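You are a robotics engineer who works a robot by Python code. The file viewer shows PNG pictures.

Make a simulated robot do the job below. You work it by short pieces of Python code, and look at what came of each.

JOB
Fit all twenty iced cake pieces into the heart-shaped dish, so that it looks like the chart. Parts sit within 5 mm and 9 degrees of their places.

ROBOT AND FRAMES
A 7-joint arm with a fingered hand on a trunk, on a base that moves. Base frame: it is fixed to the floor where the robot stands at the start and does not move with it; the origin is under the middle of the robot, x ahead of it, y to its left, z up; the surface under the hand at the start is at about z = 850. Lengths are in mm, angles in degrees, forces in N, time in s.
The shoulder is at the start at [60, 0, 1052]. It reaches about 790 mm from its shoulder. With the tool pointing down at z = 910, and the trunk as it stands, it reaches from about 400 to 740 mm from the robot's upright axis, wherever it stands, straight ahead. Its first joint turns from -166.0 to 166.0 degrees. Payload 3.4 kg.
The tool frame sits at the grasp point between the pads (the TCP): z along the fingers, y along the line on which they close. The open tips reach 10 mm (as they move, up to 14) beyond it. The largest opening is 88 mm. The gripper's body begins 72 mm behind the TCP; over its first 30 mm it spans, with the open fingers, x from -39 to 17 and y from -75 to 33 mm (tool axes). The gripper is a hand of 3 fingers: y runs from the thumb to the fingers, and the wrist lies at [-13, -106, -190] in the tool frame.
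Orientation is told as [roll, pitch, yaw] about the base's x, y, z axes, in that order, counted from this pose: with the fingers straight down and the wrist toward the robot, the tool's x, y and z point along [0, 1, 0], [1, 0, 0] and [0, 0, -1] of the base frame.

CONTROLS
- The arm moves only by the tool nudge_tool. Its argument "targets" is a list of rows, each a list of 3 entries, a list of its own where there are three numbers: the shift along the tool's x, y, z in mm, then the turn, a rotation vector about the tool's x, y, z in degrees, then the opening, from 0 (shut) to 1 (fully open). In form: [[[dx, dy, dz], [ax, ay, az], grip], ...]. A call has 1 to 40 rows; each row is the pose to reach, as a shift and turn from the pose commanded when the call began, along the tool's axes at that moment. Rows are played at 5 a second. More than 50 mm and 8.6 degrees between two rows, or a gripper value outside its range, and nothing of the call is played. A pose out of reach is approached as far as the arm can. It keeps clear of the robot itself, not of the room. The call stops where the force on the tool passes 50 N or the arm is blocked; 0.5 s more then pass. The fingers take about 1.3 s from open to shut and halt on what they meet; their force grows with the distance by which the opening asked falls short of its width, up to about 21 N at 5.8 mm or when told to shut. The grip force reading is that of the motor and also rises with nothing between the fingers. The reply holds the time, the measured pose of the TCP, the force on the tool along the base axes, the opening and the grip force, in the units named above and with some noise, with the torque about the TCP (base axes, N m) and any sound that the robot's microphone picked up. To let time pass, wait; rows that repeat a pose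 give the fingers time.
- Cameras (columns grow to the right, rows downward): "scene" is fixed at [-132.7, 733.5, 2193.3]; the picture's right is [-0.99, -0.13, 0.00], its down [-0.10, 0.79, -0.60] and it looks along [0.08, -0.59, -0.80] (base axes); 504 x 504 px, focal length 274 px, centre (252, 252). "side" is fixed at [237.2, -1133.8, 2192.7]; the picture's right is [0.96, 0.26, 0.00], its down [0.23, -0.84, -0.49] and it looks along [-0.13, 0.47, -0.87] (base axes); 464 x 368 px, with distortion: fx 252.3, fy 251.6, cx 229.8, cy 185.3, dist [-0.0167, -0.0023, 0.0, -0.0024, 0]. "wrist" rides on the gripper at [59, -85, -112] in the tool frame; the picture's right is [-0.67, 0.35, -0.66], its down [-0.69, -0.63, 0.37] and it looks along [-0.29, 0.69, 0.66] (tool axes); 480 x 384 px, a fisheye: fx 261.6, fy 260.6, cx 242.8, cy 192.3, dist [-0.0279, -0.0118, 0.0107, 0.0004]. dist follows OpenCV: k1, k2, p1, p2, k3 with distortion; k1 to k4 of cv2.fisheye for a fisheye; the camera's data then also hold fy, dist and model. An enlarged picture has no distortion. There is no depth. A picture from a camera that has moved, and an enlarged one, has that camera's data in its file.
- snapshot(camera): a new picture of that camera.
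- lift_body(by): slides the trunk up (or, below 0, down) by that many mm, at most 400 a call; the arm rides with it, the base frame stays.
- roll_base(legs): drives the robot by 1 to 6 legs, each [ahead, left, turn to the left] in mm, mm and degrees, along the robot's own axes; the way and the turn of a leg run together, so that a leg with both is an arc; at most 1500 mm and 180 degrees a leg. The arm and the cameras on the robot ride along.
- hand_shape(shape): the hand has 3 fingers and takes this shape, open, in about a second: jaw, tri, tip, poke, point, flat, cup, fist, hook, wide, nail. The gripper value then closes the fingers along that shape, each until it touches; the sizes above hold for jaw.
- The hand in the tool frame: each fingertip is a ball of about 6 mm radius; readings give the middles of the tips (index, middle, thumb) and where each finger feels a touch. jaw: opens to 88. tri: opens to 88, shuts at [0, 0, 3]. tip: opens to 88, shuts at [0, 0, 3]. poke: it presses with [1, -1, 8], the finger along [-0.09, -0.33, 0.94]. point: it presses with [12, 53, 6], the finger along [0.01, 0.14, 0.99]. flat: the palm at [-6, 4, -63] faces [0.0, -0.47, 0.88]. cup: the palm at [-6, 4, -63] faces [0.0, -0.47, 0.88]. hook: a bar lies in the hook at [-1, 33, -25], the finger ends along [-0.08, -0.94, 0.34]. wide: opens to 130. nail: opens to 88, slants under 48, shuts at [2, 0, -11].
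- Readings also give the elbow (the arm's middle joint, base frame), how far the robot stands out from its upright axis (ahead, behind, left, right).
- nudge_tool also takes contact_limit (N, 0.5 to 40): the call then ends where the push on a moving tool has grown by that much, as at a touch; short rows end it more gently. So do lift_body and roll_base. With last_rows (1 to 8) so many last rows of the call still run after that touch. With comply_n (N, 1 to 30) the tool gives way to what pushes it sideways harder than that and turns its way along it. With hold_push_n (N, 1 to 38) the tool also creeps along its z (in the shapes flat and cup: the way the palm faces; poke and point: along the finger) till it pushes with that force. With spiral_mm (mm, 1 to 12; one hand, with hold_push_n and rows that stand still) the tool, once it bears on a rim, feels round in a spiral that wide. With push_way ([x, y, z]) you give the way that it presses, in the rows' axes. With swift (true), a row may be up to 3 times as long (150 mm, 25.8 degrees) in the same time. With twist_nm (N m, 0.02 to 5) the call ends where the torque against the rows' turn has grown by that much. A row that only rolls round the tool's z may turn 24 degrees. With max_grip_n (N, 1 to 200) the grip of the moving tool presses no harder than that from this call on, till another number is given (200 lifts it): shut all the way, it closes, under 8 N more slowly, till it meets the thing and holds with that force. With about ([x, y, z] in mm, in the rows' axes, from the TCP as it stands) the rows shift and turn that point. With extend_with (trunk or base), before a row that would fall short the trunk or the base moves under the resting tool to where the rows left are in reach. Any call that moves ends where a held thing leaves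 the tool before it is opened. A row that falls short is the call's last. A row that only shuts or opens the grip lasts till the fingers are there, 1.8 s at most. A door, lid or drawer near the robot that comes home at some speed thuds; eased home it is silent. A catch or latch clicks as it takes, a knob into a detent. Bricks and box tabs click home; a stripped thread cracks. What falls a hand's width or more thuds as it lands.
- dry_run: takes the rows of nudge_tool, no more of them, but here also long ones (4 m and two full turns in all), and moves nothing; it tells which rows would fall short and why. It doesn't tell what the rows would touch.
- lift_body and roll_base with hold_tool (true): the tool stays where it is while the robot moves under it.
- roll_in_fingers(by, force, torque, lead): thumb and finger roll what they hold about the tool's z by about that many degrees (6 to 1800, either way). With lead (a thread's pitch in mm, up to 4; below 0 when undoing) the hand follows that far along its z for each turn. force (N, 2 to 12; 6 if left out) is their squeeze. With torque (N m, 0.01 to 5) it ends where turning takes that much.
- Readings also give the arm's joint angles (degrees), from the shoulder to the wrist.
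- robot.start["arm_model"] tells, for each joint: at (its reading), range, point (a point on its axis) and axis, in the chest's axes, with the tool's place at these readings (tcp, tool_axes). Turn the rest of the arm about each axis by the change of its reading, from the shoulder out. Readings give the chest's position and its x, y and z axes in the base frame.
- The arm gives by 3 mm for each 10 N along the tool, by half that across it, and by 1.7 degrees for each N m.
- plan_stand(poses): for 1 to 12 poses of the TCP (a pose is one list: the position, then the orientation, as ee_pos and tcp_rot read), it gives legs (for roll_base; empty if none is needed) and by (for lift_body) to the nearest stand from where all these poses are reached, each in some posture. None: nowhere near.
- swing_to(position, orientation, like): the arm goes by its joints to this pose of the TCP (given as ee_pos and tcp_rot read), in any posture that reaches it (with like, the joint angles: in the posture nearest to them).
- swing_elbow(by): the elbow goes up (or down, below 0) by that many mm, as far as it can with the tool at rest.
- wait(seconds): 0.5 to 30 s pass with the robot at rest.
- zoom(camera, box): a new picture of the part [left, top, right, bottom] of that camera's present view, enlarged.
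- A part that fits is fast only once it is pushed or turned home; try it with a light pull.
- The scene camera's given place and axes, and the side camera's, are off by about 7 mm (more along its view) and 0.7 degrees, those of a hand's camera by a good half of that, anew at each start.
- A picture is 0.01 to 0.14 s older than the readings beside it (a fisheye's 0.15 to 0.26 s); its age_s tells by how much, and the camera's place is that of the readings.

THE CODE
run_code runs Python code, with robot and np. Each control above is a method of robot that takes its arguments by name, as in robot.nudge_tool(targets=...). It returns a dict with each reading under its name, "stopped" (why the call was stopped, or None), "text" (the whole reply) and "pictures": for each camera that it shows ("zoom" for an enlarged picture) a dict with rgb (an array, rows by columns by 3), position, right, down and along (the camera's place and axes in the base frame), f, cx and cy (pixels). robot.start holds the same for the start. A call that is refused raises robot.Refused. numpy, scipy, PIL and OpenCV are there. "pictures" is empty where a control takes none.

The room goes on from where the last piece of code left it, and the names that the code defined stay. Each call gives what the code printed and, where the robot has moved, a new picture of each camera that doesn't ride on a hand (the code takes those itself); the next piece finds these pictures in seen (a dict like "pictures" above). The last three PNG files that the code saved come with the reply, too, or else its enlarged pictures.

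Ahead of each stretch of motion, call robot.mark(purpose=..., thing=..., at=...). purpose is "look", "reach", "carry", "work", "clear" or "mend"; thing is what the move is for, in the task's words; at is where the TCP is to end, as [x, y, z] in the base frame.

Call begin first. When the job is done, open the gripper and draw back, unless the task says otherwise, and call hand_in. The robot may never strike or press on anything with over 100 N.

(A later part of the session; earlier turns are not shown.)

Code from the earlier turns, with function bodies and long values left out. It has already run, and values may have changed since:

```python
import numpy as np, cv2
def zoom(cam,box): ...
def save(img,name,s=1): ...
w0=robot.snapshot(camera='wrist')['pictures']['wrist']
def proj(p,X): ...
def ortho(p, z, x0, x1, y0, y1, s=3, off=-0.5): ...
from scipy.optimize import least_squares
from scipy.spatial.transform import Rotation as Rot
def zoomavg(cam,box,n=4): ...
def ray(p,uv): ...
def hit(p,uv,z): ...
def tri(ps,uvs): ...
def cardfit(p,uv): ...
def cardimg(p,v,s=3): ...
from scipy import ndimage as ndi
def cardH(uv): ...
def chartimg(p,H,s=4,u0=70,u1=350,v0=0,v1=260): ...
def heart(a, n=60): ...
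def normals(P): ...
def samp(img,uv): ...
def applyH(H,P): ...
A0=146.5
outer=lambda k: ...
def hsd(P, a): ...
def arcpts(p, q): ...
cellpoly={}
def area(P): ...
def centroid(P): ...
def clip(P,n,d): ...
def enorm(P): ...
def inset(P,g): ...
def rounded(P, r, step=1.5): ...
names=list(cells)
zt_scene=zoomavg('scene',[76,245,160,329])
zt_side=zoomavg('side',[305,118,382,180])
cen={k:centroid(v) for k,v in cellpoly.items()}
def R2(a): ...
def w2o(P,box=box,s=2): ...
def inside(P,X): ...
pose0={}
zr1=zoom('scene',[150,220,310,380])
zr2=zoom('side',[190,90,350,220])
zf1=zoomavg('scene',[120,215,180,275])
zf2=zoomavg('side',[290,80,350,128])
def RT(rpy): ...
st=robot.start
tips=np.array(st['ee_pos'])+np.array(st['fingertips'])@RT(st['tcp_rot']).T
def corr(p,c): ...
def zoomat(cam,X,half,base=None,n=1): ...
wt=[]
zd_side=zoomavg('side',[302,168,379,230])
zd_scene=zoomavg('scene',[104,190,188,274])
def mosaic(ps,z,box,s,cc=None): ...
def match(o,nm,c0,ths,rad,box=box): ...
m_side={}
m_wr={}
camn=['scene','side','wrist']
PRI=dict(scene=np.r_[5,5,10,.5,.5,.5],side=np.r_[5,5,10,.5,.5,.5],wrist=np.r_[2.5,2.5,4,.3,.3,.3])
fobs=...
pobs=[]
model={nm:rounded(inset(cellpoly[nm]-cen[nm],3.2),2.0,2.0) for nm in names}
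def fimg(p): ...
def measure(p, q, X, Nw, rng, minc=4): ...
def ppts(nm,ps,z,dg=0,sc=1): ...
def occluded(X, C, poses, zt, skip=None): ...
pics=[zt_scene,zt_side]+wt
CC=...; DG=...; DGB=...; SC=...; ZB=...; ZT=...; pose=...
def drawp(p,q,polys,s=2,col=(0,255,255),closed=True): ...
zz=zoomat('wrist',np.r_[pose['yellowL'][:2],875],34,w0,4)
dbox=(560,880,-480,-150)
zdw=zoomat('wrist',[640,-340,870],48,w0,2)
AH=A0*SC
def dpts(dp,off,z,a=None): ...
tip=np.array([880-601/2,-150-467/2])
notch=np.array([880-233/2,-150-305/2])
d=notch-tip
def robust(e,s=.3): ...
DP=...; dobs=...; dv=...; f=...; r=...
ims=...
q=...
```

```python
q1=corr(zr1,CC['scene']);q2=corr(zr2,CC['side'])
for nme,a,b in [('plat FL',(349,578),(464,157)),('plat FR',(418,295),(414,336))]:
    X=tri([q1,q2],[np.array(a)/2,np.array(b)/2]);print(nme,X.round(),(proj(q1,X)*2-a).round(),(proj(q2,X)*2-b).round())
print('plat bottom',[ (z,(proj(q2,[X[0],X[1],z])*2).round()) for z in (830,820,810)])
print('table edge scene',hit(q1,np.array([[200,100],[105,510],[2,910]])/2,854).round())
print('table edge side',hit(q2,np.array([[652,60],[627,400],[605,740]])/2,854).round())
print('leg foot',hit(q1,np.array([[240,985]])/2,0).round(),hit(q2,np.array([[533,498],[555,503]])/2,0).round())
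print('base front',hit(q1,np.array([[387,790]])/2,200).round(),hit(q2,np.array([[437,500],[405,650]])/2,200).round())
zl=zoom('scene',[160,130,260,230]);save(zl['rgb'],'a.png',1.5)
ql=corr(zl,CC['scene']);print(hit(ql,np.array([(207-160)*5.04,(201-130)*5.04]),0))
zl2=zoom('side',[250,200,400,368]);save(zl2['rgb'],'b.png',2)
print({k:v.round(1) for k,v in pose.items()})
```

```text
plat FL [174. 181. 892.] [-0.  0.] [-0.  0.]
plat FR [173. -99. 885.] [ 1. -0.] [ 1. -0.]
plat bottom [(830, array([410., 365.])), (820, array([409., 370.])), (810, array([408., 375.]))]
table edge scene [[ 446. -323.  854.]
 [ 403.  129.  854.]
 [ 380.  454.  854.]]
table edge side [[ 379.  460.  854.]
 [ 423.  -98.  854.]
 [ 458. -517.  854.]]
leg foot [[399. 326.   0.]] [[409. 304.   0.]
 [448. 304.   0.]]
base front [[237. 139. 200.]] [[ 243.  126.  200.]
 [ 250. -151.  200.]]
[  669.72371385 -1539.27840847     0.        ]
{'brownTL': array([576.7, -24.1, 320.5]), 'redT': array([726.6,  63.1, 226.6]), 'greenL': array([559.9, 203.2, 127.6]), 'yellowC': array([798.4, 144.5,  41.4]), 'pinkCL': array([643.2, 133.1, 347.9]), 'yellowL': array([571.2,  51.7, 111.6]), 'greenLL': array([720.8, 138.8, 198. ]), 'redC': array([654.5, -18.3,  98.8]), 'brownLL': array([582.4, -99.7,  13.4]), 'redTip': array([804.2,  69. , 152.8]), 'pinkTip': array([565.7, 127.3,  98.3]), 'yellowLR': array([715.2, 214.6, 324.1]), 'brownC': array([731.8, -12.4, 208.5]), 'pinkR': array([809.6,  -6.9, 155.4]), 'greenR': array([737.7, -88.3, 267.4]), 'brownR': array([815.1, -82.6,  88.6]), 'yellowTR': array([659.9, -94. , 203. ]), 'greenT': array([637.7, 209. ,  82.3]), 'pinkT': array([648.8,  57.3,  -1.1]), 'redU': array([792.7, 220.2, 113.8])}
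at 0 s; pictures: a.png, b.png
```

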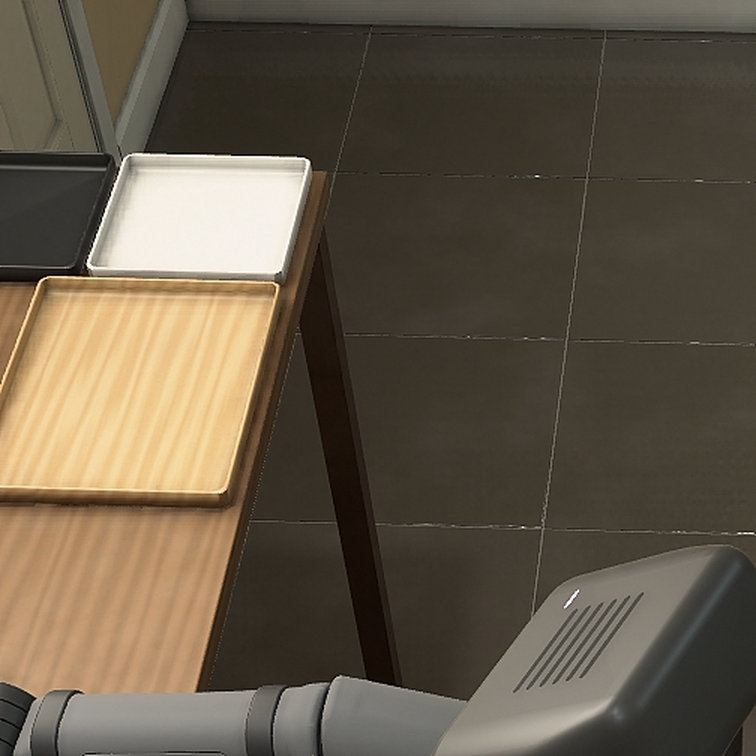

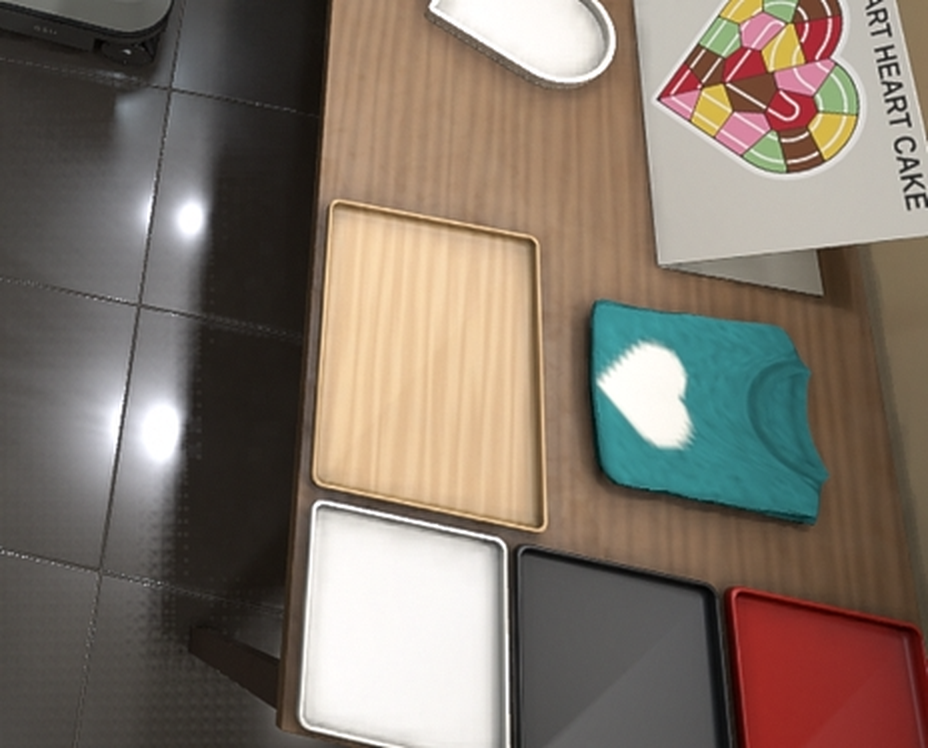

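```python
GAPP=0.5
core={nm:inset((cellpoly[nm]-cen[nm])*SC,GAPP+2.0) for nm in names}   # grown by 2 = the piece
shape={nm:rounded(core[nm],2.0,1.5) for nm in names}
def tgt0(nm,dp=None):
    dp=DP if dp is None else dp
    return np.r_[R2(dp[2])@(cen[nm]*SC)+dp[:2],dp[2]]
def pdist(P,X):
    # signed distance from points X to the convex polygon P
    a=P;b=np.roll(P,-1,0);d=b-a;t=np.clip(((X[:,None]-a)*d).sum(-1)/(d*d).sum(-1),0,1)
    dist=np.linalg.norm(X[:,None]-(a+t[...,None]*d),axis=-1).min(1);return np.where(inside(P,X)<0,-dist,dist)
def wcore(nm,ps): return core[nm]@R2(ps[2]).T+ps[:2]
FX=np.array([5.,-9.,0.])
def contacts(nm,phi,es):
    E,N_=grown[nm];y=np.array([np.cos(np.radians(phi)),np.sin(np.radians(phi))]);x=np.array([-y[1],y[0]])
    ex,ey,nx,ny=E@x,E@y,N_@x,N_@y;out=[]
    for fx,sg in zip(FX,(1,1,-1)):
        m=ny*sg>0.05;o=np.argsort(ex[m])
        out.append((np.interp(es+fx,ex[m][o],ey[m][o]),np.interp(es+fx,ex[m][o],np.degrees(np.arctan2(nx[m],ny[m]*sg))[o])))
    return np.array(out) # finger,(y,angle),e
grown={nm:rounded(core[nm],8.0,0.7) for nm in names}
grasps={}
for nm in names:
    L=[]
    es=np.arange(-9,12.1,1.)
    for phi in range(0,360,2):
        c=contacts(nm,phi,es);cl=contacts(nm,phi,es-1.5);cr=contacts(nm,phi,es+1.5)
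        for j,e in enumerate(es):
            ang=np.abs(np.array([c[:,1,j],cl[:,1,j],cr[:,1,j]])).max(0)
            mis=c[0,0,j]-c[1,0,j]
            fa=(c[0,1,j]+c[1,1,j])/2
            net=abs(fa+c[2,1,j])/2          # wedge that pushes it out sideways
            turn=abs(fa-c[2,1,j])/2
            w=(c[0,0,j]+c[1,0,j])/2-c[2,0,j]-12
            cost=max(ang[2],0.75*ang[:2].max())+0.5*net+2.0*abs(mis)+1.2*abs(e-0.5)+0.3*max(0,w-50)
            L.append((cost,phi,e,((c[0,0,j]+c[1,0,j])/2+c[2,0,j])/2,w,mis,*c[:,1,j]))
    L=np.array(sorted(L));grasps[nm]=L
    sel=[]
    for g_ in L:
        if all(abs((g_[1]-s[1]+180)%360-180)>14 for s in sel): sel.append(g_)
        if len(sel)==4:break
    print(nm)
    for s in sel: print('   cost %.0f phi %d e %d mid %.1f w %.0f mis %.1f ang %.0f %.0f %.0f'%tuple(s))
```

```text
brownTL
   cost 18 phi 124 e 1 mid -6.2 w 50 mis 1.9 ang -2 -13 2
   cost 20 phi 0 e -3 mid -6.8 w 54 mis 1.2 ang -5 -5 0
   cost 24 phi 108 e -7 mid -5.7 w 49 mis 0.8 ang 3 -8 2
   cost 24 phi 244 e 9 mid -5.9 w 48 mis -0.3 ang 1 1 1
redT
   cost 5 phi 178 e 0 mid -2.5 w 47 mis 0.7 ang -3 -3 -2
   cost 7 phi 358 e -1 mid 2.5 w 47 mis -0.5 ang 2 2 3
   cost 21 phi 48 e 2 mid -5.1 w 51 mis -2.3 ang 15 4 -1
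   cost 24 phi 342 e 2 mid 2.6 w 50 mis -3.9 ang 18 -2 -13
greenL
   cost 17 phi 74 e 0 mid -0.7 w 40 mis 2.1 ang -9 -9 -8
   cost 17 phi 252 e 1 mid 0.9 w 40 mis -2.5 ang 10 10 7
   cost 20 phi 146 e 0 mid 0.5 w 53 mis -1.8 ang 13 2 10
   cost 20 phi 316 e 8 mid -2.1 w 55 mis 0.0 ang -0 -0 -2
yellowC
   cost 3 phi 98 e 0 mid -2.2 w 40 mis 0.4 ang -2 -2 0
   cost 5 phi 278 e 3 mid 2.2 w 40 mis 0.0 ang -0 -0 2
   cost 19 phi 220 e -1 mid -4.9 w 47 mis 0.9 ang -4 -4 4
   cost 20 phi 0 e 11 mid -4.5 w 52 mis -0.0 ang 0 0 -3
pinkCL
   cost 14 phi 144 e 1 mid -0.8 w 43 mis 1.9 ang -2 -8 -6
   cost 14 phi 270 e 0 mid -3.7 w 50 mis 0.3 ang -1 -1 -1
   cost 14 phi 322 e 1 mid 0.9 w 43 mis -2.0 ang 8 1 6
   cost 18 phi 342 e 0 mid -0.3 w 45 mis 2.5 ang 5 -12 0
yellowL
   cost 15 phi 22 e 1 mid 1.3 w 38 mis 1.7 ang -7 -7 -8
   cost 16 phi 204 e 0 mid -1.6 w 38 mis -1.2 ang 11 -0 9
   cost 19 phi 318 e 0 mid -4.5 w 59 mis -0.7 ang 3 3 -3
   cost 22 phi 220 e -3 mid -3.5 w 40 mis 2.1 ang -2 -13 2
greenLL
   cost 5 phi 318 e 0 mid -1.1 w 40 mis 0.2 ang -1 -1 -3
   cost 6 phi 140 e 2 mid 1.1 w 40 mis -0.2 ang 1 1 3
   cost 13 phi 88 e 0 mid -3.6 w 48 mis -0.2 ang 1 1 0
   cost 14 phi 226 e -1 mid -2.6 w 47 mis 0.2 ang -1 -1 1
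redC
   cost 12 phi 0 e 1 mid -3.1 w 38 mis 0.0 ang -0 -0 -0
   cost 21 phi 254 e 7 mid -2.9 w 48 mis 0.0 ang -0 -0 -2
   cost 23 phi 180 e 1 mid 1.9 w 36 mis 0.2 ang 27 -30 0
   cost 24 phi 122 e 1 mid -4.3 w 50 mis -0.5 ang 28 -24 1
brownLL
   cost 19 phi 70 e 4 mid -2.8 w 48 mis -1.0 ang 4 4 -1
   cost 19 phi 126 e 0 mid 1.1 w 34 mis -2.7 ang 11 9 9
   cost 20 phi 308 e 0 mid -0.9 w 33 mis 2.6 ang -11 -11 -9
   cost 22 phi 292 e 6 mid -3.1 w 37 mis -1.3 ang 5 5 -0
redTip
   cost 16 phi 114 e 1 mid -6.9 w 49 mis -0.8 ang 3 3 -2
   cost 18 phi 358 e 5 mid -5.9 w 37 mis -0.5 ang 2 2 -0
   cost 23 phi 226 e -8 mid -6.1 w 39 mis 0.2 ang -1 -1 1
   cost 27 phi 242 e -1 mid -6.8 w 41 mis 4.3 ang -17 -17 2
pinkTip
   cost 15 phi 64 e -2 mid -6.5 w 46 mis 0.2 ang -1 -1 1
   cost 20 phi 184 e -4 mid -5.8 w 35 mis 1.0 ang -4 -4 1
   cost 22 phi 310 e 6 mid -6.0 w 37 mis -1.2 ang 5 5 0
   cost 31 phi 326 e 12 mid -3.6 w 37 mis 2.3 ang 4 -11 -0
yellowLR
   cost 16 phi 56 e 1 mid 1.0 w 42 mis 2.4 ang -2 -10 -7
   cost 17 phi 242 e -4 mid -2.0 w 44 mis -0.3 ang 1 1 1
   cost 18 phi 178 e 1 mid -2.3 w 61 mis -0.5 ang 2 2 -3
   cost 19 phi 108 e -1 mid -3.1 w 49 mis 1.8 ang -8 -8 -0
brownC
   cost 7 phi 278 e 1 mid -1.3 w 52 mis -0.6 ang 2 2 3
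   cost 13 phi 98 e 6 mid 1.3 w 52 mis 0.8 ang -3 -3 -2
   cost 17 phi 352 e 0 mid 1.4 w 41 mis 2.1 ang -9 -9 -8
   cost 17 phi 170 e 1 mid -1.3 w 41 mis -2.5 ang 10 10 7
pinkR
   cost 13 phi 40 e 1 mid -1.1 w 43 mis 1.7 ang -7 -7 -6
   cost 13 phi 218 e 1 mid 1.2 w 43 mis -1.9 ang 8 5 5
   cost 18 phi 164 e -1 mid -3.0 w 50 mis 0.1 ang -1 -1 4
   cost 21 phi 308 e 4 mid -2.5 w 53 mis -1.7 ang 7 7 0
greenR
   cost 14 phi 330 e -2 mid -5.1 w 43 mis 1.3 ang 0 -11 6
   cost 15 phi 216 e 0 mid -5.9 w 46 mis 0.7 ang -3 -3 -1
   cost 17 phi 92 e 3 mid -5.6 w 42 mis -1.0 ang 4 4 -0
   cost 22 phi 314 e -8 mid -3.6 w 43 mis -0.6 ang 6 1 -1
brownR
   cost 6 phi 180 e 3 mid 0.1 w 47 mis 0.3 ang -1 -1 -1
   cost 7 phi 4 e 1 mid -0.4 w 47 mis -0.1 ang 6 -5 5
   cost 9 phi 100 e 0 mid 0.3 w 33 mis -1.2 ang 5 5 4
   cost 10 phi 280 e 0 mid -0.2 w 33 mis 1.0 ang -4 -4 -5
yellowTR
   cost 6 phi 226 e 0 mid 2.6 w 42 mis 0.1 ang -0 -0 -3
   cost 7 phi 48 e 0 mid -2.8 w 42 mis 0.1 ang 4 -5 2
   cost 17 phi 162 e 1 mid -5.5 w 51 mis 0.1 ang -1 -1 3
   cost 19 phi 294 e 0 mid -5.2 w 47 mis 2.2 ang -9 -9 -1
greenT
   cost 6 phi 98 e 1 mid -2.7 w 40 mis 0.1 ang 5 -7 1
   cost 13 phi 278 e 5 mid 2.6 w 40 mis 0.2 ang -1 -1 4
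   cost 20 phi 342 e -5 mid -5.6 w 53 mis 0.1 ang -1 -1 -1
   cost 21 phi 294 e 0 mid 2.4 w 41 mis 3.5 ang 4 -17 11
pinkT
   cost 20 phi 186 e -3 mid -4.8 w 37 mis 1.5 ang -6 -6 1
   cost 22 phi 276 e -4 mid -2.7 w 62 mis 0.3 ang -1 -1 1
   cost 26 phi 56 e -5 mid -6.1 w 51 mis 2.0 ang -8 -8 2
   cost 27 phi 348 e 1 mid 2.0 w 34 mis 3.9 ang -15 -15 -12
redU
   cost 9 phi 284 e 1 mid -0.8 w 50 mis 0.0 ang -0 -0 7
   cost 9 phi 230 e 0 mid -0.7 w 48 mis -1.2 ang 5 5 4
   cost 10 phi 98 e 0 mid 0.6 w 51 mis 0.1 ang 1 -1 -6
   cost 13 phi 148 e 5 mid -2.8 w 45 mis -1.1 ang 5 5 4
at 0 s; pictures: none, as the robot has not moved
```

```python
AM=robot.start['arm_model'];QA=np.array(AM['at']);AX=np.array(AM['axis']);AX/=np.linalg.norm(AX,axis=1,keepdims=True);PT=np.array(AM['point']);RNG=np.array(AM['range'])
TA=np.array(AM['tool_axes']).T;TP=np.array(AM['tcp'])
def fk(q):
    R=np.eye(3);t=np.zeros(3);axs=[];pts=[]
    for i in range(7):
        axs.append(R@AX[i]);pts.append(R@PT[i]+t)
        Ri=Rot.from_rotvec(AX[i]*np.radians(q[i]-QA[i])).as_matrix();t=t+R@(PT[i]-Ri@PT[i]);R=R@Ri
    return R@TP+t,R@TA,np.array(axs),np.array(pts)
print(np.linalg.norm(PT[3]-PT[1]),np.linalg.norm(PT[5]-PT[3]),[round(np.linalg.norm(fk(np.r_[QA[:3],e,QA[4:]])[3][5]-PT[1]),1) for e in (2,10,20,30,40,50)])
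cur_p=np.array(st['ee_pos']);cur_R=RT(st['tcp_rot'])
def row(p,R,g,p0,R0): return [list(map(float,R0.T@(np.asarray(p)-p0))),list(map(float,np.degrees(Rot.from_matrix(R0.T@R).as_rotvec()))),float(g)]
for r_,yaw in [(700,0),(690,50),(690,-50),(620,90),(620,-90),(560,120),(560,-120),(450,120),(450,-120),(450,150),(400,0),(400,90)]:
    d=robot.dry_run(targets=[row([r_,0,950],RT([0,0,yaw]),.7,cur_p,cur_R),row([r_,0,885],RT([0,0,yaw]),.7,cur_p,cur_R)])
    W=np.array([r_,0,885])+RT([0,0,yaw])@[-13,-106,-190]
    print(r_,yaw,round(np.linalg.norm(W-[60,0,1051])),d['text'])
print(d.keys())
```

```text
262.64024824843585 312.48607968995987 [np.float64(572.1), np.float64(574.8), np.float64(574.3), np.float64(569.4), np.float64(560.2), np.float64(546.8)]
700 0 535 every row is in reach
fingertips at the last pose, as now bent (base frame): [[750.0, 5.0, 883.0], [751.0, -9.0, 882.0], [651.0, 0.0, 884.0]]
690 50 579 would fall short: row 1, 2 (row 1: the arm is stretched; short by 13.0 mm and 2.0 degrees; no clear posture reaches the last pose from here; it does with the base 100.0 mm ahead and 0.0 to the left; it does with the tool turned by [1.0, -15.0, 0.0] degrees about the base axes; with extend_with the robot looks for a place from which the rows are in reach)
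fingertips at the last pose, as now bent (base frame): [[719.0, 41.0, 883.0], [730.0, 32.0, 882.0], [659.0, -38.0, 884.0]]
690 -50 557 every row is in reach
fingertips at the last pose, as now bent (base frame): [[727.0, -34.0, 883.0], [717.0, -44.0, 882.0], [659.0, 38.0, 884.0]]
620 90 583 would fall short: row 1, 2 (row 1: the arm is stretched; short by 12.0 mm and 5.0 degrees; no clear posture reaches the last pose from here; it does with the base 100.0 mm ahead and 0.0 to the left; it does with the tool turned by [0.0, -30.0, 0.0] degrees about the base axes; with extend_with the robot looks for a place from which the rows are in reach)
fingertips at the last pose, as now bent (base frame): [[616.0, 49.0, 883.0], [630.0, 50.0, 882.0], [621.0, -50.0, 884.0]]
620 -90 558 every row is in reach
fingertips at the last pose, as now bent (base frame): [[626.0, -49.0, 883.0], [612.0, -50.0, 882.0], [621.0, 50.0, 884.0]]
560 120 571 would fall short: row 1 (row 1: joint 6 at its end (1 is at the shoulder); short by 3.0 mm and 2.0 degrees; another posture of the arm reaches the last pose; with extend_with the robot looks for a place from which the rows are in reach)
fingertips at the last pose, as now bent (base frame): [[532.0, 40.0, 883.0], [544.0, 48.0, 882.0], [586.0, -43.0, 884.0]]
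560 -120 551 every row is in reach
fingertips at the last pose, as now bent (base frame): [[541.0, -45.0, 883.0], [528.0, -39.0, 882.0], [586.0, 43.0, 884.0]]
450 120 463 every row is in reach
fingertips at the last pose, as now bent (base frame): [[422.0, 40.0, 883.0], [434.0, 48.0, 882.0], [476.0, -43.0, 884.0]]
450 -120 443 every row is in reach
fingertips at the last pose, as now bent (base frame): [[431.0, -45.0, 883.0], [418.0, -39.0, 882.0], [476.0, 43.0, 884.0]]
450 150 491 every row is in reach
fingertips at the last pose, as now bent (base frame): [[406.0, 20.0, 883.0], [412.0, 33.0, 882.0], [495.0, -25.0, 884.0]]
400 0 236 every row is in reach
fingertips at the last pose, as now bent (base frame): [[450.0, 5.0, 883.0], [451.0, -9.0, 882.0], [351.0, 0.0, 884.0]]
400 90 369 every row is in reach
fingertips at the last pose, as now bent (base frame): [[396.0, 49.0, 883.0], [410.0, 50.0, 882.0], [401.0, -50.0, 884.0]]
dict_keys(['stopped', 'text', 'every row is in reach', 'fingertips at the last pose, as now bent (base frame)', 'pictures'])
at 0 s; pictures: scene, side
```

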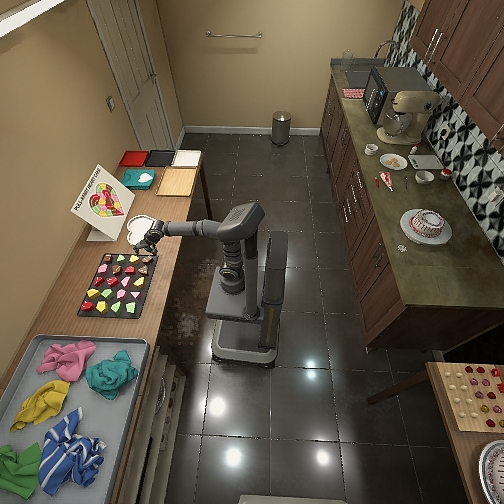

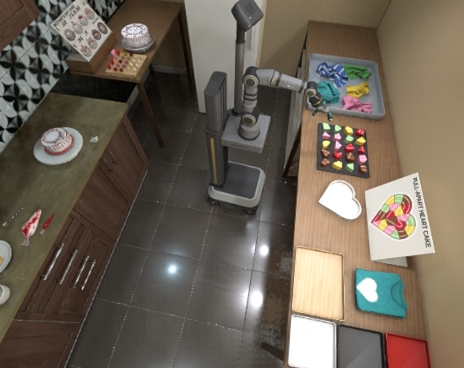

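```python
grasps={}
for nm in names:
    L=[];es=np.arange(-9,12.1,1.)
    for phi in range(0,360,2):
        c=contacts(nm,phi,es);cl=contacts(nm,phi,es-2.5);cr=contacts(nm,phi,es+2.5)
        for j,e in enumerate(es):
            ang=np.abs(np.array([c[:,1,j],cl[:,1,j],cr[:,1,j]])).max(0)
            mis=c[0,0,j]-c[1,0,j];fa=(c[0,1,j]+c[1,1,j])/2;net=abs(fa+c[2,1,j])/2
            w=(c[0,0,j]+c[1,0,j])/2-c[2,0,j]-12
            far=np.abs(contacts(nm,phi,np.array([e-6,e+6]))[2,1]).max() if ang[2]>15 and ang[2]<30 and abs(mis)<3 else ang[2]
            cost=max(ang[2],0.75*ang[:2].max())+0.3*max(0,far-35)+0.5*net+2.0*abs(mis)+1.0*abs(e-0.5)+0.3*max(0,w-50)
            if cost<50: L.append((cost,phi,e,((c[0,0,j]+c[1,0,j])/2+c[2,0,j])/2,w,mis,*c[:,1,j]))
    grasps[nm]=np.array(sorted(L))
def wrap(a): return (np.asarray(a)+180)%360-180
def tcp_of(g_,ps):
    g_=np.atleast_2d(g_);psi=np.radians(g_[:,1]+ps[2]);y=np.c_[np.cos(psi),np.sin(psi)];x=np.c_[-y[:,1],y[:,0]]
    return ps[:2]+x*g_[:,2:3]+y*g_[:,3:4],x,y,wrap(np.degrees(psi))
def reach(g_,ps,sh):
    t,x,y,psi=tcp_of(g_,ps);W=t-13*x-106*y-sh
    return np.hypot(np.linalg.norm(W,axis=1),90),wrap(psi-np.degrees(np.arctan2(W[:,1],W[:,0])))
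def feas(nm,sh1,sh2,dmax=560,amax=125):
    G=grasps[nm];d1,a1=reach(G,pose[nm],sh1);d2,a2=reach(G,tgt0(nm),sh2)
    return (d1<dmax)&(d2<dmax)&(abs(a1)<amax)&(abs(a2)<amax)
print('       ',' '.join('%7s'%n[:7] for n in names))
for ys in range(-200,61,20):
    sh=np.array([415-0.081*ys-140,ys]);out=[]
    for nm in names:
        ok=feas(nm,sh,sh);out.append(grasps[nm][ok][0,0] if ok.any() else 99)
    print('%3d %4d'%tuple(sh),' '.join('%7.0f'%o for o in out))
print('best    ',' '.join('%7.0f'%grasps[n][0,0] for n in names))
```

```text
brownTL    redT  greenL yellowC  pinkCL yellowL greenLL    redC brownLL  redTip pinkTip yellowL  brownC   pinkR  greenR  brownR yellowT  greenT   pinkT    redU
291 -200      30      14      20      24      14      16       7      18      20      99      27      17      14      28      28       8      26      28      27      25
289 -180      30      17      20      24      14      16       7      18      20      99      28      17      14      28      28       8      19      26      27      21
287 -160      30      20      20      24      14      16       7      18      20      99      30      17      14      28      28       8      17      28      27      15
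286 -140      30      23      20      24      14      16       7      18      20      99      32      17      14      28      28       8      12      30      27      12
284 -120      30      26      20      21      14      16       7      18      20      99      32      17      14      29      28       8       9      30      27      15
283 -100      30      30      20      17      14      16       7      18      20      99      32      17      14      30      25       9       6      30      27      21
281  -80      30      30      20      14      14      16       7      18      20      99      32      17      14      30      22      11       6      31      27      27
279  -60      30      30      20      11      14      16       7      18      20      41      32      17      14      30      19      13       6      31      27      29
278  -40      30      30      20       9      14      18       7      18      20      37      32      17      14      33      17      16       6      31      27      27
276  -20      30      30      20      11      14      22       7      18      20      33      32      17      14      99      16      21       6      31      27      26
275    0      30      30      20      18      15      25       7      18      20      29      32      17      14      99      16      28       6      31      27      25
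273   20      30      30      20      24      16      29       7      18      20      28      32      17      14      99      17      99       8      31      27      25
271   40      31      30      20      24      16      31      11      18      20      32      32      17      20      99      33      99      99      31      27      25
270   60      31      30      20      24      16      31      24      18      20      99      32      17      29      99      99      99      99      33      27      24
best          30       5      17       3      14      15       5      18      19      28      27      17       7      13      16       6       6       6      27       9
at 0 s; pictures: none, as the robot has not moved
```

```python
def fingerpts(G,ps,extra):
    t,x,y,psi=tcp_of(G,ps);h=(G[:,4]/2+6)[:,None];out=[]
    for fx,sg in zip(FX,(1,1,-1)):
        for ex in extra: out.append(t+x*fx+y*sg*(h+ex))
    return np.stack(out,1)
def conflicts(nm,G,ps,others,extra,rad):
    F=fingerpts(G,ps,extra);m=np.zeros(len(G),np.int64)
    for o,po in others.items():
        if o==nm or np.linalg.norm(po[:2]-ps[:2])>120: continue
        d=pdist(wcore(o,po),F.reshape(-1,2)).reshape(len(G),-1).min(1)-2
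        m|=(d<rad).astype(np.int64)<<names.index(o)
    return m
T0={n:tgt0(n) for n in names}
conf={nm:(conflicts(nm,grasps[nm],pose[nm],pose,(0,4,8),8.0),conflicts(nm,grasps[nm],T0[nm],T0,(0,3,6),7.5)) for nm in names}
# what each outline touches in the dish
touch={}
for nm in names:
    E,N_=shape[nm];X=E@R2(DP[2]).T+T0[nm][:2];own=np.full(len(X),-1)
    for j,o in enumerate(names):
        if o!=nm: own[pdist(wcore(o,T0[o]),X)-2<2]=j
    own[hsd((X-DP[:2])@R2(DP[2]),AH)>-1.5]=20
    touch[nm]=(own,np.degrees(np.arctan2(N_[:,1],N_[:,0])))
from functools import lru_cache
@lru_cache(None)
def openness(nm,mask):
    own,an=touch[nm];m=(own==20)|((own>=0)&(((mask>>np.maximum(own,0))&1)==1));a=np.sort(an[m])
    return 360 if len(a)<2 else np.diff(np.r_[a,a[0]+360]).max()
nb={nm:sum(1<<j for j in set(touch[nm][0].tolist()) if 0<=j<20) for nm in names}
def setup(sh):
    tab={}
    for nm in names:
        G=grasps[nm];d1,a1=reach(G,pose[nm],sh);d2,a2=reach(G,T0[nm],sh)
        c=G[:,0]+0.25*np.maximum(0,d1-545)+0.4*np.maximum(0,d2-540)+0.15*np.maximum(0,abs(a1)-90)+0.2*np.maximum(0,abs(a2)-90)+0.01*(abs(a1)+abs(a2))
        ok=(d1<562)&(d2<560)&(abs(a1)<122)&(abs(a2)<122);best={}
        for i in np.where(ok)[0]:
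            k=(int(conf[nm][0][i]),int(conf[nm][1][i]))
            if k not in best or c[i]<best[k][0]: best[k]=(c[i],i)
        tab[nm]=sorted((v[0],v[1],k[0],k[1]) for k,v in best.items())
    return tab
def step(tab,nm,mask):
    b=(999,-1,True)
    for c,i,m1,m2 in tab[nm]:
        if c>b[0]: break
        if m1&~mask: continue
        dr=bool(m2&mask);cc=c+12*dr
        if cc<b[0]: b=(cc,i,dr)
    op=openness(nm,mask&nb[nm])
    return b[0]+(0 if op>200 else 4 if op>150 else 8 if op>100 else 12),b[1],b[2],op
def beam(tabs,W=3000,start=0,todo=None):
    # tabs: stands in the order of use
    B={(start,0):(0,[])}
    for k in range(20-bin(start).count('1')):
        NB={}
        for (mask,s),(c,seq) in B.items():
            for s2 in range(s,len(tabs)):
              for j,nm in enumerate(names):
                if mask>>j&1: continue
                key=(s2,nm,mask&rel[nm])
                if key not in memo: memo[key]=step(tabs[s2],nm,mask)
                r=memo[key];c2=c+r[0]-base_c[nm];kk=(mask|1<<j,s2)
                if c2<500 and (kk not in NB or c2<NB[kk][0]): NB[kk]=(c2,seq+[(nm,s2,r)])
        B=dict(sorted(NB.items(),key=lambda kv:kv[1][0]+pend(kv[0][0]))[:W])
    return min(B.values(),key=lambda v:v[0])
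rel={nm:int(np.bitwise_or.reduce(conf[nm][0])|np.bitwise_or.reduce(conf[nm][1]))|nb[nm] for nm in names}
base_c={nm:grasps[nm][0,0] for nm in names}
@lru_cache(None)
def pend1(nm,m):
    b=999
    for t in tabs:
        for c,i,m1,m2 in t[nm]: b=min(b,c+12*bool(m2&m))
    op=openness(nm,m&nb[nm]);return b-base_c[nm]+(0 if op>200 else 4 if op>150 else 8 if op>100 else 12)
def pend(mask): return sum(pend1(nm,mask&rel[nm]) for j,nm in enumerate(names) if not mask>>j&1)
import time
shs=lambda ys:np.array([415-0.081*ys-140,ys])
for yl in ([-40],[-30,-130],[-130,-30]):
    t0=time.time();tabs=[setup(shs(y)) for y in yl];memo={};pend1.cache_clear()
    c,seq=beam(tabs,400);print(yl,round(c),time.time()-t0)
    for nm,s,r in seq:
        G=grasps[nm][r[1]];d1,a1=reach(G,pose[nm],shs(yl[s]));d2,a2=reach(G,T0[nm],shs(yl[s]))
        print('  %-9s st%d drop %d open %3.0f'%(nm,s,r[2],r[3]),'cost %.0f phi %d e %d mid %.1f w %.0f mis %.1f ang %.0f %.0f %.0f'%tuple(G),np.r_[d1,a1,d2,a2].round())
```

```text
[-40] 424 0.4894144535064697
  pinkTip   st0 drop 0 open 250 cost 33 phi 308 e 5 mid -6.1 w 38 mis -1.7 ang 7 7 -1 [247.  26. 460. -87.]
  redTip    st0 drop 1 open 171 cost 35 phi 122 e 5 mid -6.6 w 49 mis 1.1 ang -5 -5 -3 [ 562. -109.  502.  112.]
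  greenLL   st0 drop 0 open 250 cost 7 phi 140 e 3 mid 1.2 w 40 mis -0.2 ang 1 1 3 [410. -53. 501. 120.]
  brownLL   st0 drop 0 open 200 cost 29 phi 58 e 1 mid -2.1 w 50 mis -4.0 ang 16 16 12 [339. 102. 386.  41.]
  greenT    st0 drop 0 open 200 cost 31 phi 342 e -5 mid -5.6 w 53 mis 0.1 ang -1 -1 -1 [367.  41. 518. -63.]
  yellowTR  st0 drop 0 open 164 cost 6 phi 48 e 0 mid -2.8 w 42 mis 0.1 ang 4 -5 2 [ 418. -116.  519.   20.]
  redC      st0 drop 0 open 239 cost 30 phi 344 e 1 mid -1.8 w 38 mis -4.0 ang 16 16 14 [395.  96. 419. -57.]
  brownR    st0 drop 0 open 197 cost 16 phi 352 e 1 mid -0.2 w 48 mis -1.9 ang 12 2 -7 [559.  96. 523. -43.]
  greenR    st0 drop 0 open 168 cost 19 phi 338 e 0 mid -5.2 w 43 mis 2.3 ang -5 -15 7 [ 505. -121.  517.  -57.]
  pinkR     st0 drop 0 open 214 cost 32 phi 298 e 1 mid -1.7 w 55 mis -4.3 ang 17 17 11 [562. 101. 551. -99.]
  brownC    st0 drop 0 open 185 cost 14 phi 96 e 7 mid 1.0 w 52 mis 0.3 ang -1 -1 -4 [414. -71. 501.  78.]
  yellowLR  st0 drop 1 open  27 cost 17 phi 56 e 0 mid 1.0 w 42 mis 2.5 ang -8 -10 -7 [410. -11. 439.  41.]
  yellowL   st0 drop 0 open 133 cost 20 phi 12 e 1 mid 0.8 w 39 mis -0.8 ang 3 3 -15 [372. 122. 343. -31.]
  pinkT     st0 drop 0 open 106 cost 28 phi 348 e -1 mid 2.0 w 33 mis 3.9 ang -15 -15 -12 [301. -35. 477. -55.]
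  redT      st0 drop 0 open 166 cost 30 phi 82 e 3 mid 0.0 w 42 mis 2.9 ang -7 -17 -14 [425. -77. 470.  53.]
  brownTL   st0 drop 0 open 163 cost 32 phi 104 e -9 mid -5.2 w 49 mis 0.5 ang 4 -7 1 [300.  84. 482.  75.]
  greenL    st0 drop 0 open 123 cost 21 phi 326 e 1 mid -0.6 w 53 mis 2.5 ang -10 -10 -7 [342.  69. 441. -89.]
  pinkCL    st0 drop 1 open  95 cost 16 phi 324 e 1 mid 0.8 w 43 mis -1.5 ang 6 5 8 [386. -89. 444. -84.]
  yellowC   st0 drop 1 open  27 cost 14 phi 286 e 0 mid 2.0 w 41 mis 2.0 ang -8 -8 10 [ 492.  -61.  546. -121.]
  redU      st0 drop 1 open  28 cost 26 phi 338 e -1 mid 1.1 w 43 mis -3.6 ang 21 -14 5 [561.  75. 503. -62.]
[-30, -130] 389 0.751340389251709
  greenT    st0 drop 0 open 200 cost 31 phi 342 e -5 mid -5.6 w 53 mis 0.1 ang -1 -1 -1 [364.  43. 522. -62.]
  brownTL   st0 drop 0 open 198 cost 31 phi 358 e -4 mid -6.7 w 54 mis 0.7 ang -3 -3 1 [233. -60. 422. -53.]
  yellowTR  st0 drop 0 open 164 cost 6 phi 48 e 0 mid -2.8 w 42 mis 0.1 ang 4 -5 2 [ 418. -115.  526.   21.]
  pinkTip   st0 drop 0 open 250 cost 33 phi 308 e 5 mid -6.1 w 38 mis -1.7 ang 7 7 -1 [245.  28. 466. -86.]
  redTip    st0 drop 1 open 171 cost 33 phi 120 e 4 mid -6.8 w 49 mis 0.7 ang -3 -3 -3 [ 561. -110.  508.  111.]
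  greenL    st0 drop 0 open 194 cost 21 phi 324 e 3 mid -0.8 w 54 mis 2.0 ang -8 -8 -7 [334.  68. 449. -90.]
  greenR    st0 drop 0 open 221 cost 17 phi 336 e 0 mid -5.2 w 43 mis 1.9 ang -3 -14 12 [ 509. -122.  526.  -58.]
  brownR    st1 drop 0 open 122 cost 8 phi 2 e 0 mid -0.4 w 47 mis -0.2 ang 6 -4 3 [554.  97. 464. -40.]
  greenLL   st1 drop 0 open 250 cost 7 phi 140 e 3 mid 1.2 w 40 mis -0.2 ang 1 1 3 [457. -64. 436. 112.]
  yellowL   st1 drop 0 open  69 cost 16 phi 20 e 1 mid 1.2 w 38 mis 1.2 ang -5 -5 -9 [391. 115. 305. -36.]
  brownLL   st1 drop 0 open 200 cost 29 phi 58 e 1 mid -2.1 w 50 mis -4.0 ang 16 16 12 [298.  87. 319.  31.]
  pinkR     st1 drop 0 open 214 cost 29 phi 132 e -4 mid 1.1 w 50 mis -0.1 ang 31 -28 -3 [532. -97. 539. 110.]
  pinkCL    st1 drop 1 open 180 cost 16 phi 326 e 0 mid 0.6 w 43 mis -1.1 ang 4 3 10 [439. -96. 413. -94.]
  redC      st1 drop 1 open 185 cost 18 phi 0 e 1 mid -3.1 w 38 mis 0.0 ang -0 -0 -0 [408.  98. 358. -50.]
  brownC    st1 drop 0 open 185 cost 14 phi 96 e 7 mid 1.0 w 52 mis 0.3 ang -1 -1 -4 [441. -83. 433.  71.]
  pinkT     st1 drop 0 open 106 cost 28 phi 348 e -1 mid 2.0 w 33 mis 3.9 ang -15 -15 -12 [338. -50. 442. -65.]
  redU      st1 drop 1 open  28 cost 16 phi 290 e 1 mid -0.9 w 51 mis 1.5 ang -6 -6 6 [ 521.   12.  551. -120.]
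  redT      st1 drop 0 open 102 cost 30 phi 82 e 3 mid 0.0 w 42 mis 2.9 ang -7 -17 -14 [464. -88. 416.  43.]
  yellowC   st1 drop 1 open  27 cost 24 phi 0 e 11 mid -4.5 w 52 mis -0.0 ang 0 0 -3 [484.  17. 397. -56.]
  yellowLR  st1 drop 1 open  27 cost 17 phi 56 e 0 mid 1.0 w 42 mis 2.5 ang -8 -10 -7 [457. -21. 369.  33.]
[-130, -30] 399 0.6627707481384277
  greenLL   st0 drop 0 open 250 cost 7 phi 140 e 3 mid 1.2 w 40 mis -0.2 ang 1 1 3 [457. -64. 436. 112.]
  greenR    st0 drop 0 open 221 cost 28 phi 92 e 3 mid -5.6 w 42 mis -1.0 ang 4 4 -0 [354.  -6. 496.  71.]
  brownR    st0 drop 0 open 166 cost 8 phi 2 e 0 mid -0.4 w 47 mis -0.2 ang 6 -4 3 [554.  97. 464. -40.]
  brownTL   st0 drop 0 open 198 cost 30 phi 122 e 0 mid -6.3 w 50 mis 1.8 ang -2 -14 1 [303.  84. 454.  84.]
  yellowL   st0 drop 0 open 133 cost 16 phi 20 e 1 mid 1.2 w 38 mis 1.2 ang -5 -5 -9 [391. 115. 305. -36.]
  pinkR     st0 drop 0 open 214 cost 29 phi 132 e -4 mid 1.1 w 50 mis -0.1 ang 31 -28 -3 [532. -97. 539. 110.]
  greenT    st0 drop 0 open 200 cost 31 phi 342 e -5 mid -5.6 w 53 mis 0.1 ang -1 -1 -1 [405.  29. 484. -72.]
  greenL    st1 drop 0 open 123 cost 21 phi 324 e 3 mid -0.8 w 54 mis 2.0 ang -8 -8 -7 [334.  68. 449. -90.]
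  pinkCL    st1 drop 1 open 180 cost 16 phi 324 e 1 mid 0.8 w 43 mis -1.5 ang 6 5 8 [380. -87. 447. -83.]
  pinkTip   st1 drop 0 open 250 cost 33 phi 308 e 5 mid -6.1 w 38 mis -1.7 ang 7 7 -1 [245.  28. 466. -86.]
  redTip    st1 drop 1 open 171 cost 33 phi 120 e 4 mid -6.8 w 49 mis 0.7 ang -3 -3 -3 [ 561. -110.  508.  111.]
  brownLL   st1 drop 0 open 200 cost 29 phi 58 e 1 mid -2.1 w 50 mis -4.0 ang 16 16 12 [344. 103. 394.  42.]
  redC      st1 drop 1 open 185 cost 18 phi 0 e 1 mid -3.1 w 38 mis 0.0 ang -0 -0 -0 [426. 112. 405. -36.]
  brownC    st1 drop 0 open 185 cost 14 phi 96 e 7 mid 1.0 w 52 mis 0.3 ang -1 -1 -4 [413. -70. 509.  79.]
  yellowLR  st1 drop 1 open  27 cost 17 phi 56 e 0 mid 1.0 w 42 mis 2.5 ang -8 -10 -7 [406. -10. 447.  41.]
  pinkT     st1 drop 0 open 106 cost 28 phi 348 e -1 mid 2.0 w 33 mis 3.9 ang -15 -15 -12 [298. -33. 482. -54.]
  redT      st1 drop 0 open 102 cost 30 phi 82 e 3 mid 0.0 w 42 mis 2.9 ang -7 -17 -14 [421. -76. 477.  54.]
  yellowTR  st1 drop 0 open 113 cost 6 phi 48 e 0 mid -2.8 w 42 mis 0.1 ang 4 -5 2 [ 418. -115.  526.   21.]
  yellowC   st1 drop 1 open  27 cost 24 phi 0 e 11 mid -4.5 w 52 mis -0.0 ang 0 0 -3 [460.  29. 434. -43.]
  redU      st1 drop 1 open  28 cost 26 phi 338 e -1 mid 1.1 w 43 mis -3.6 ang 21 -14 5 [559.  76. 508. -61.]
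at 0 s; pictures: none, as the robot has not moved
```

```python
robot.mark(purpose='reach',thing='cake pieces on the tray',at=[678,13,1115])
r=robot.roll_base(legs=[[215,-53,4.6]],contact_limit=10)
print(r['text']);last=r
```

```text
time: 4.9
ee_pos: [677.3, 14.2, 1115.1]
tcp_rot: [-0.1, 0.0, 4.9]
wrist_force: [-0.2, 0.3, -0.2]
torque: [-0.06, 0.02, -0.02]
opening: 87.6
finger_force: 0.0
shape: jaw
fingertips: [[5.5, 48.8, 1.7], [-9.0, 50.7, 2.7], [0.3, -49.8, 1.0]]
joint angles: [3.2, -10.4, 4.2, 108.4, 0.0, 44.9, 1.2]
elbow: [262.9, -35.5, 1312.7]
trunk travel left (down, up): [-525.0, 65.0]
robot x, y, heading: [214.2, -46.3, 4.8]
stands out: [529.0, 279.0, 264.0, 268.0]
chest position: [215.3, -42.8, 1051.7]
chest axes: [[0.9967, 0.0812, 0.0002], [-0.0812, 0.9967, -0.0003], [-0.0002, 0.0003, 1.0]]
at 5 s; pictures: scene, side
```

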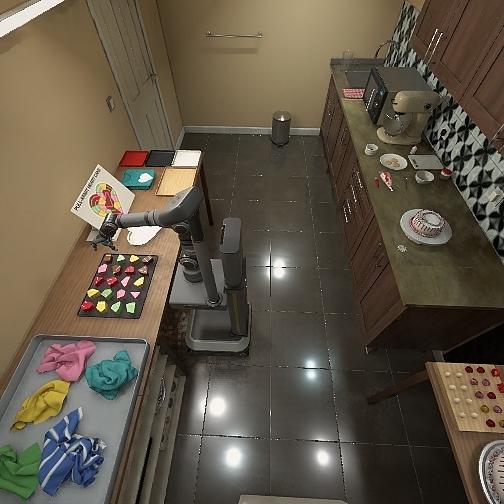

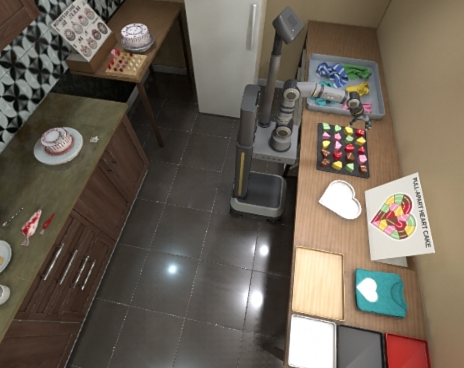

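```python
for i in range(5):
    s=robot.snapshot(camera='wrist');w1=s['pictures']['wrist']
    print(s.get('time'),s.get('ee_pos'),s.get('tcp_rot'),w1['position'],w1['along'],w1['right'])
print(s['text'])
def mount(p,ee,rpy):
    R=RT(rpy);return R.T@(p['position']-ee),np.array([p['right'],p['down'],p['along']])@R
print(mount(w0,st['ee_pos'],st['tcp_rot']));print(mount(w1,last['ee_pos'],last['tcp_rot']))
save(w1['rgb'],'a.png',2)
save(zoom('side',[240,100,340,200])['rgb'],'b.png',2)
```

```text
None None None [ 588.5   68.  1226.7] [ 0.7163 -0.228  -0.6594] [ 0.402  -0.6377  0.6572]
None None None [ 588.5   68.  1226.7] [ 0.7163 -0.228  -0.6594] [ 0.402  -0.6377  0.6572]
None None None [ 588.5   68.  1226.7] [ 0.7163 -0.228  -0.6594] [ 0.402  -0.6377  0.6572]
None None None [ 588.5   68.  1226.7] [ 0.7163 -0.228  -0.6594] [ 0.402  -0.6377  0.6572]
None None None [ 588.5   68.  1226.7] [ 0.7163 -0.228  -0.6594] [ 0.402  -0.6377  0.6572]
taken
(array([  59.9       ,  -82.70439696, -112.14451714]), array([[-0.6703    ,  0.34874388, -0.65509233],
       [-0.6844    , -0.63193591,  0.36379762],
       [-0.2871    ,  0.69224546,  0.6621092 ]]))
(array([  60.99352787,  -83.88003184, -111.70662387]), array([[-0.67085301,  0.34606044, -0.65603014],
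       [-0.68375934, -0.63106549,  0.36629394],
       [-0.28719956,  0.69420708,  0.65990226]]))
at 5 s; pictures: a.png, b.png
```

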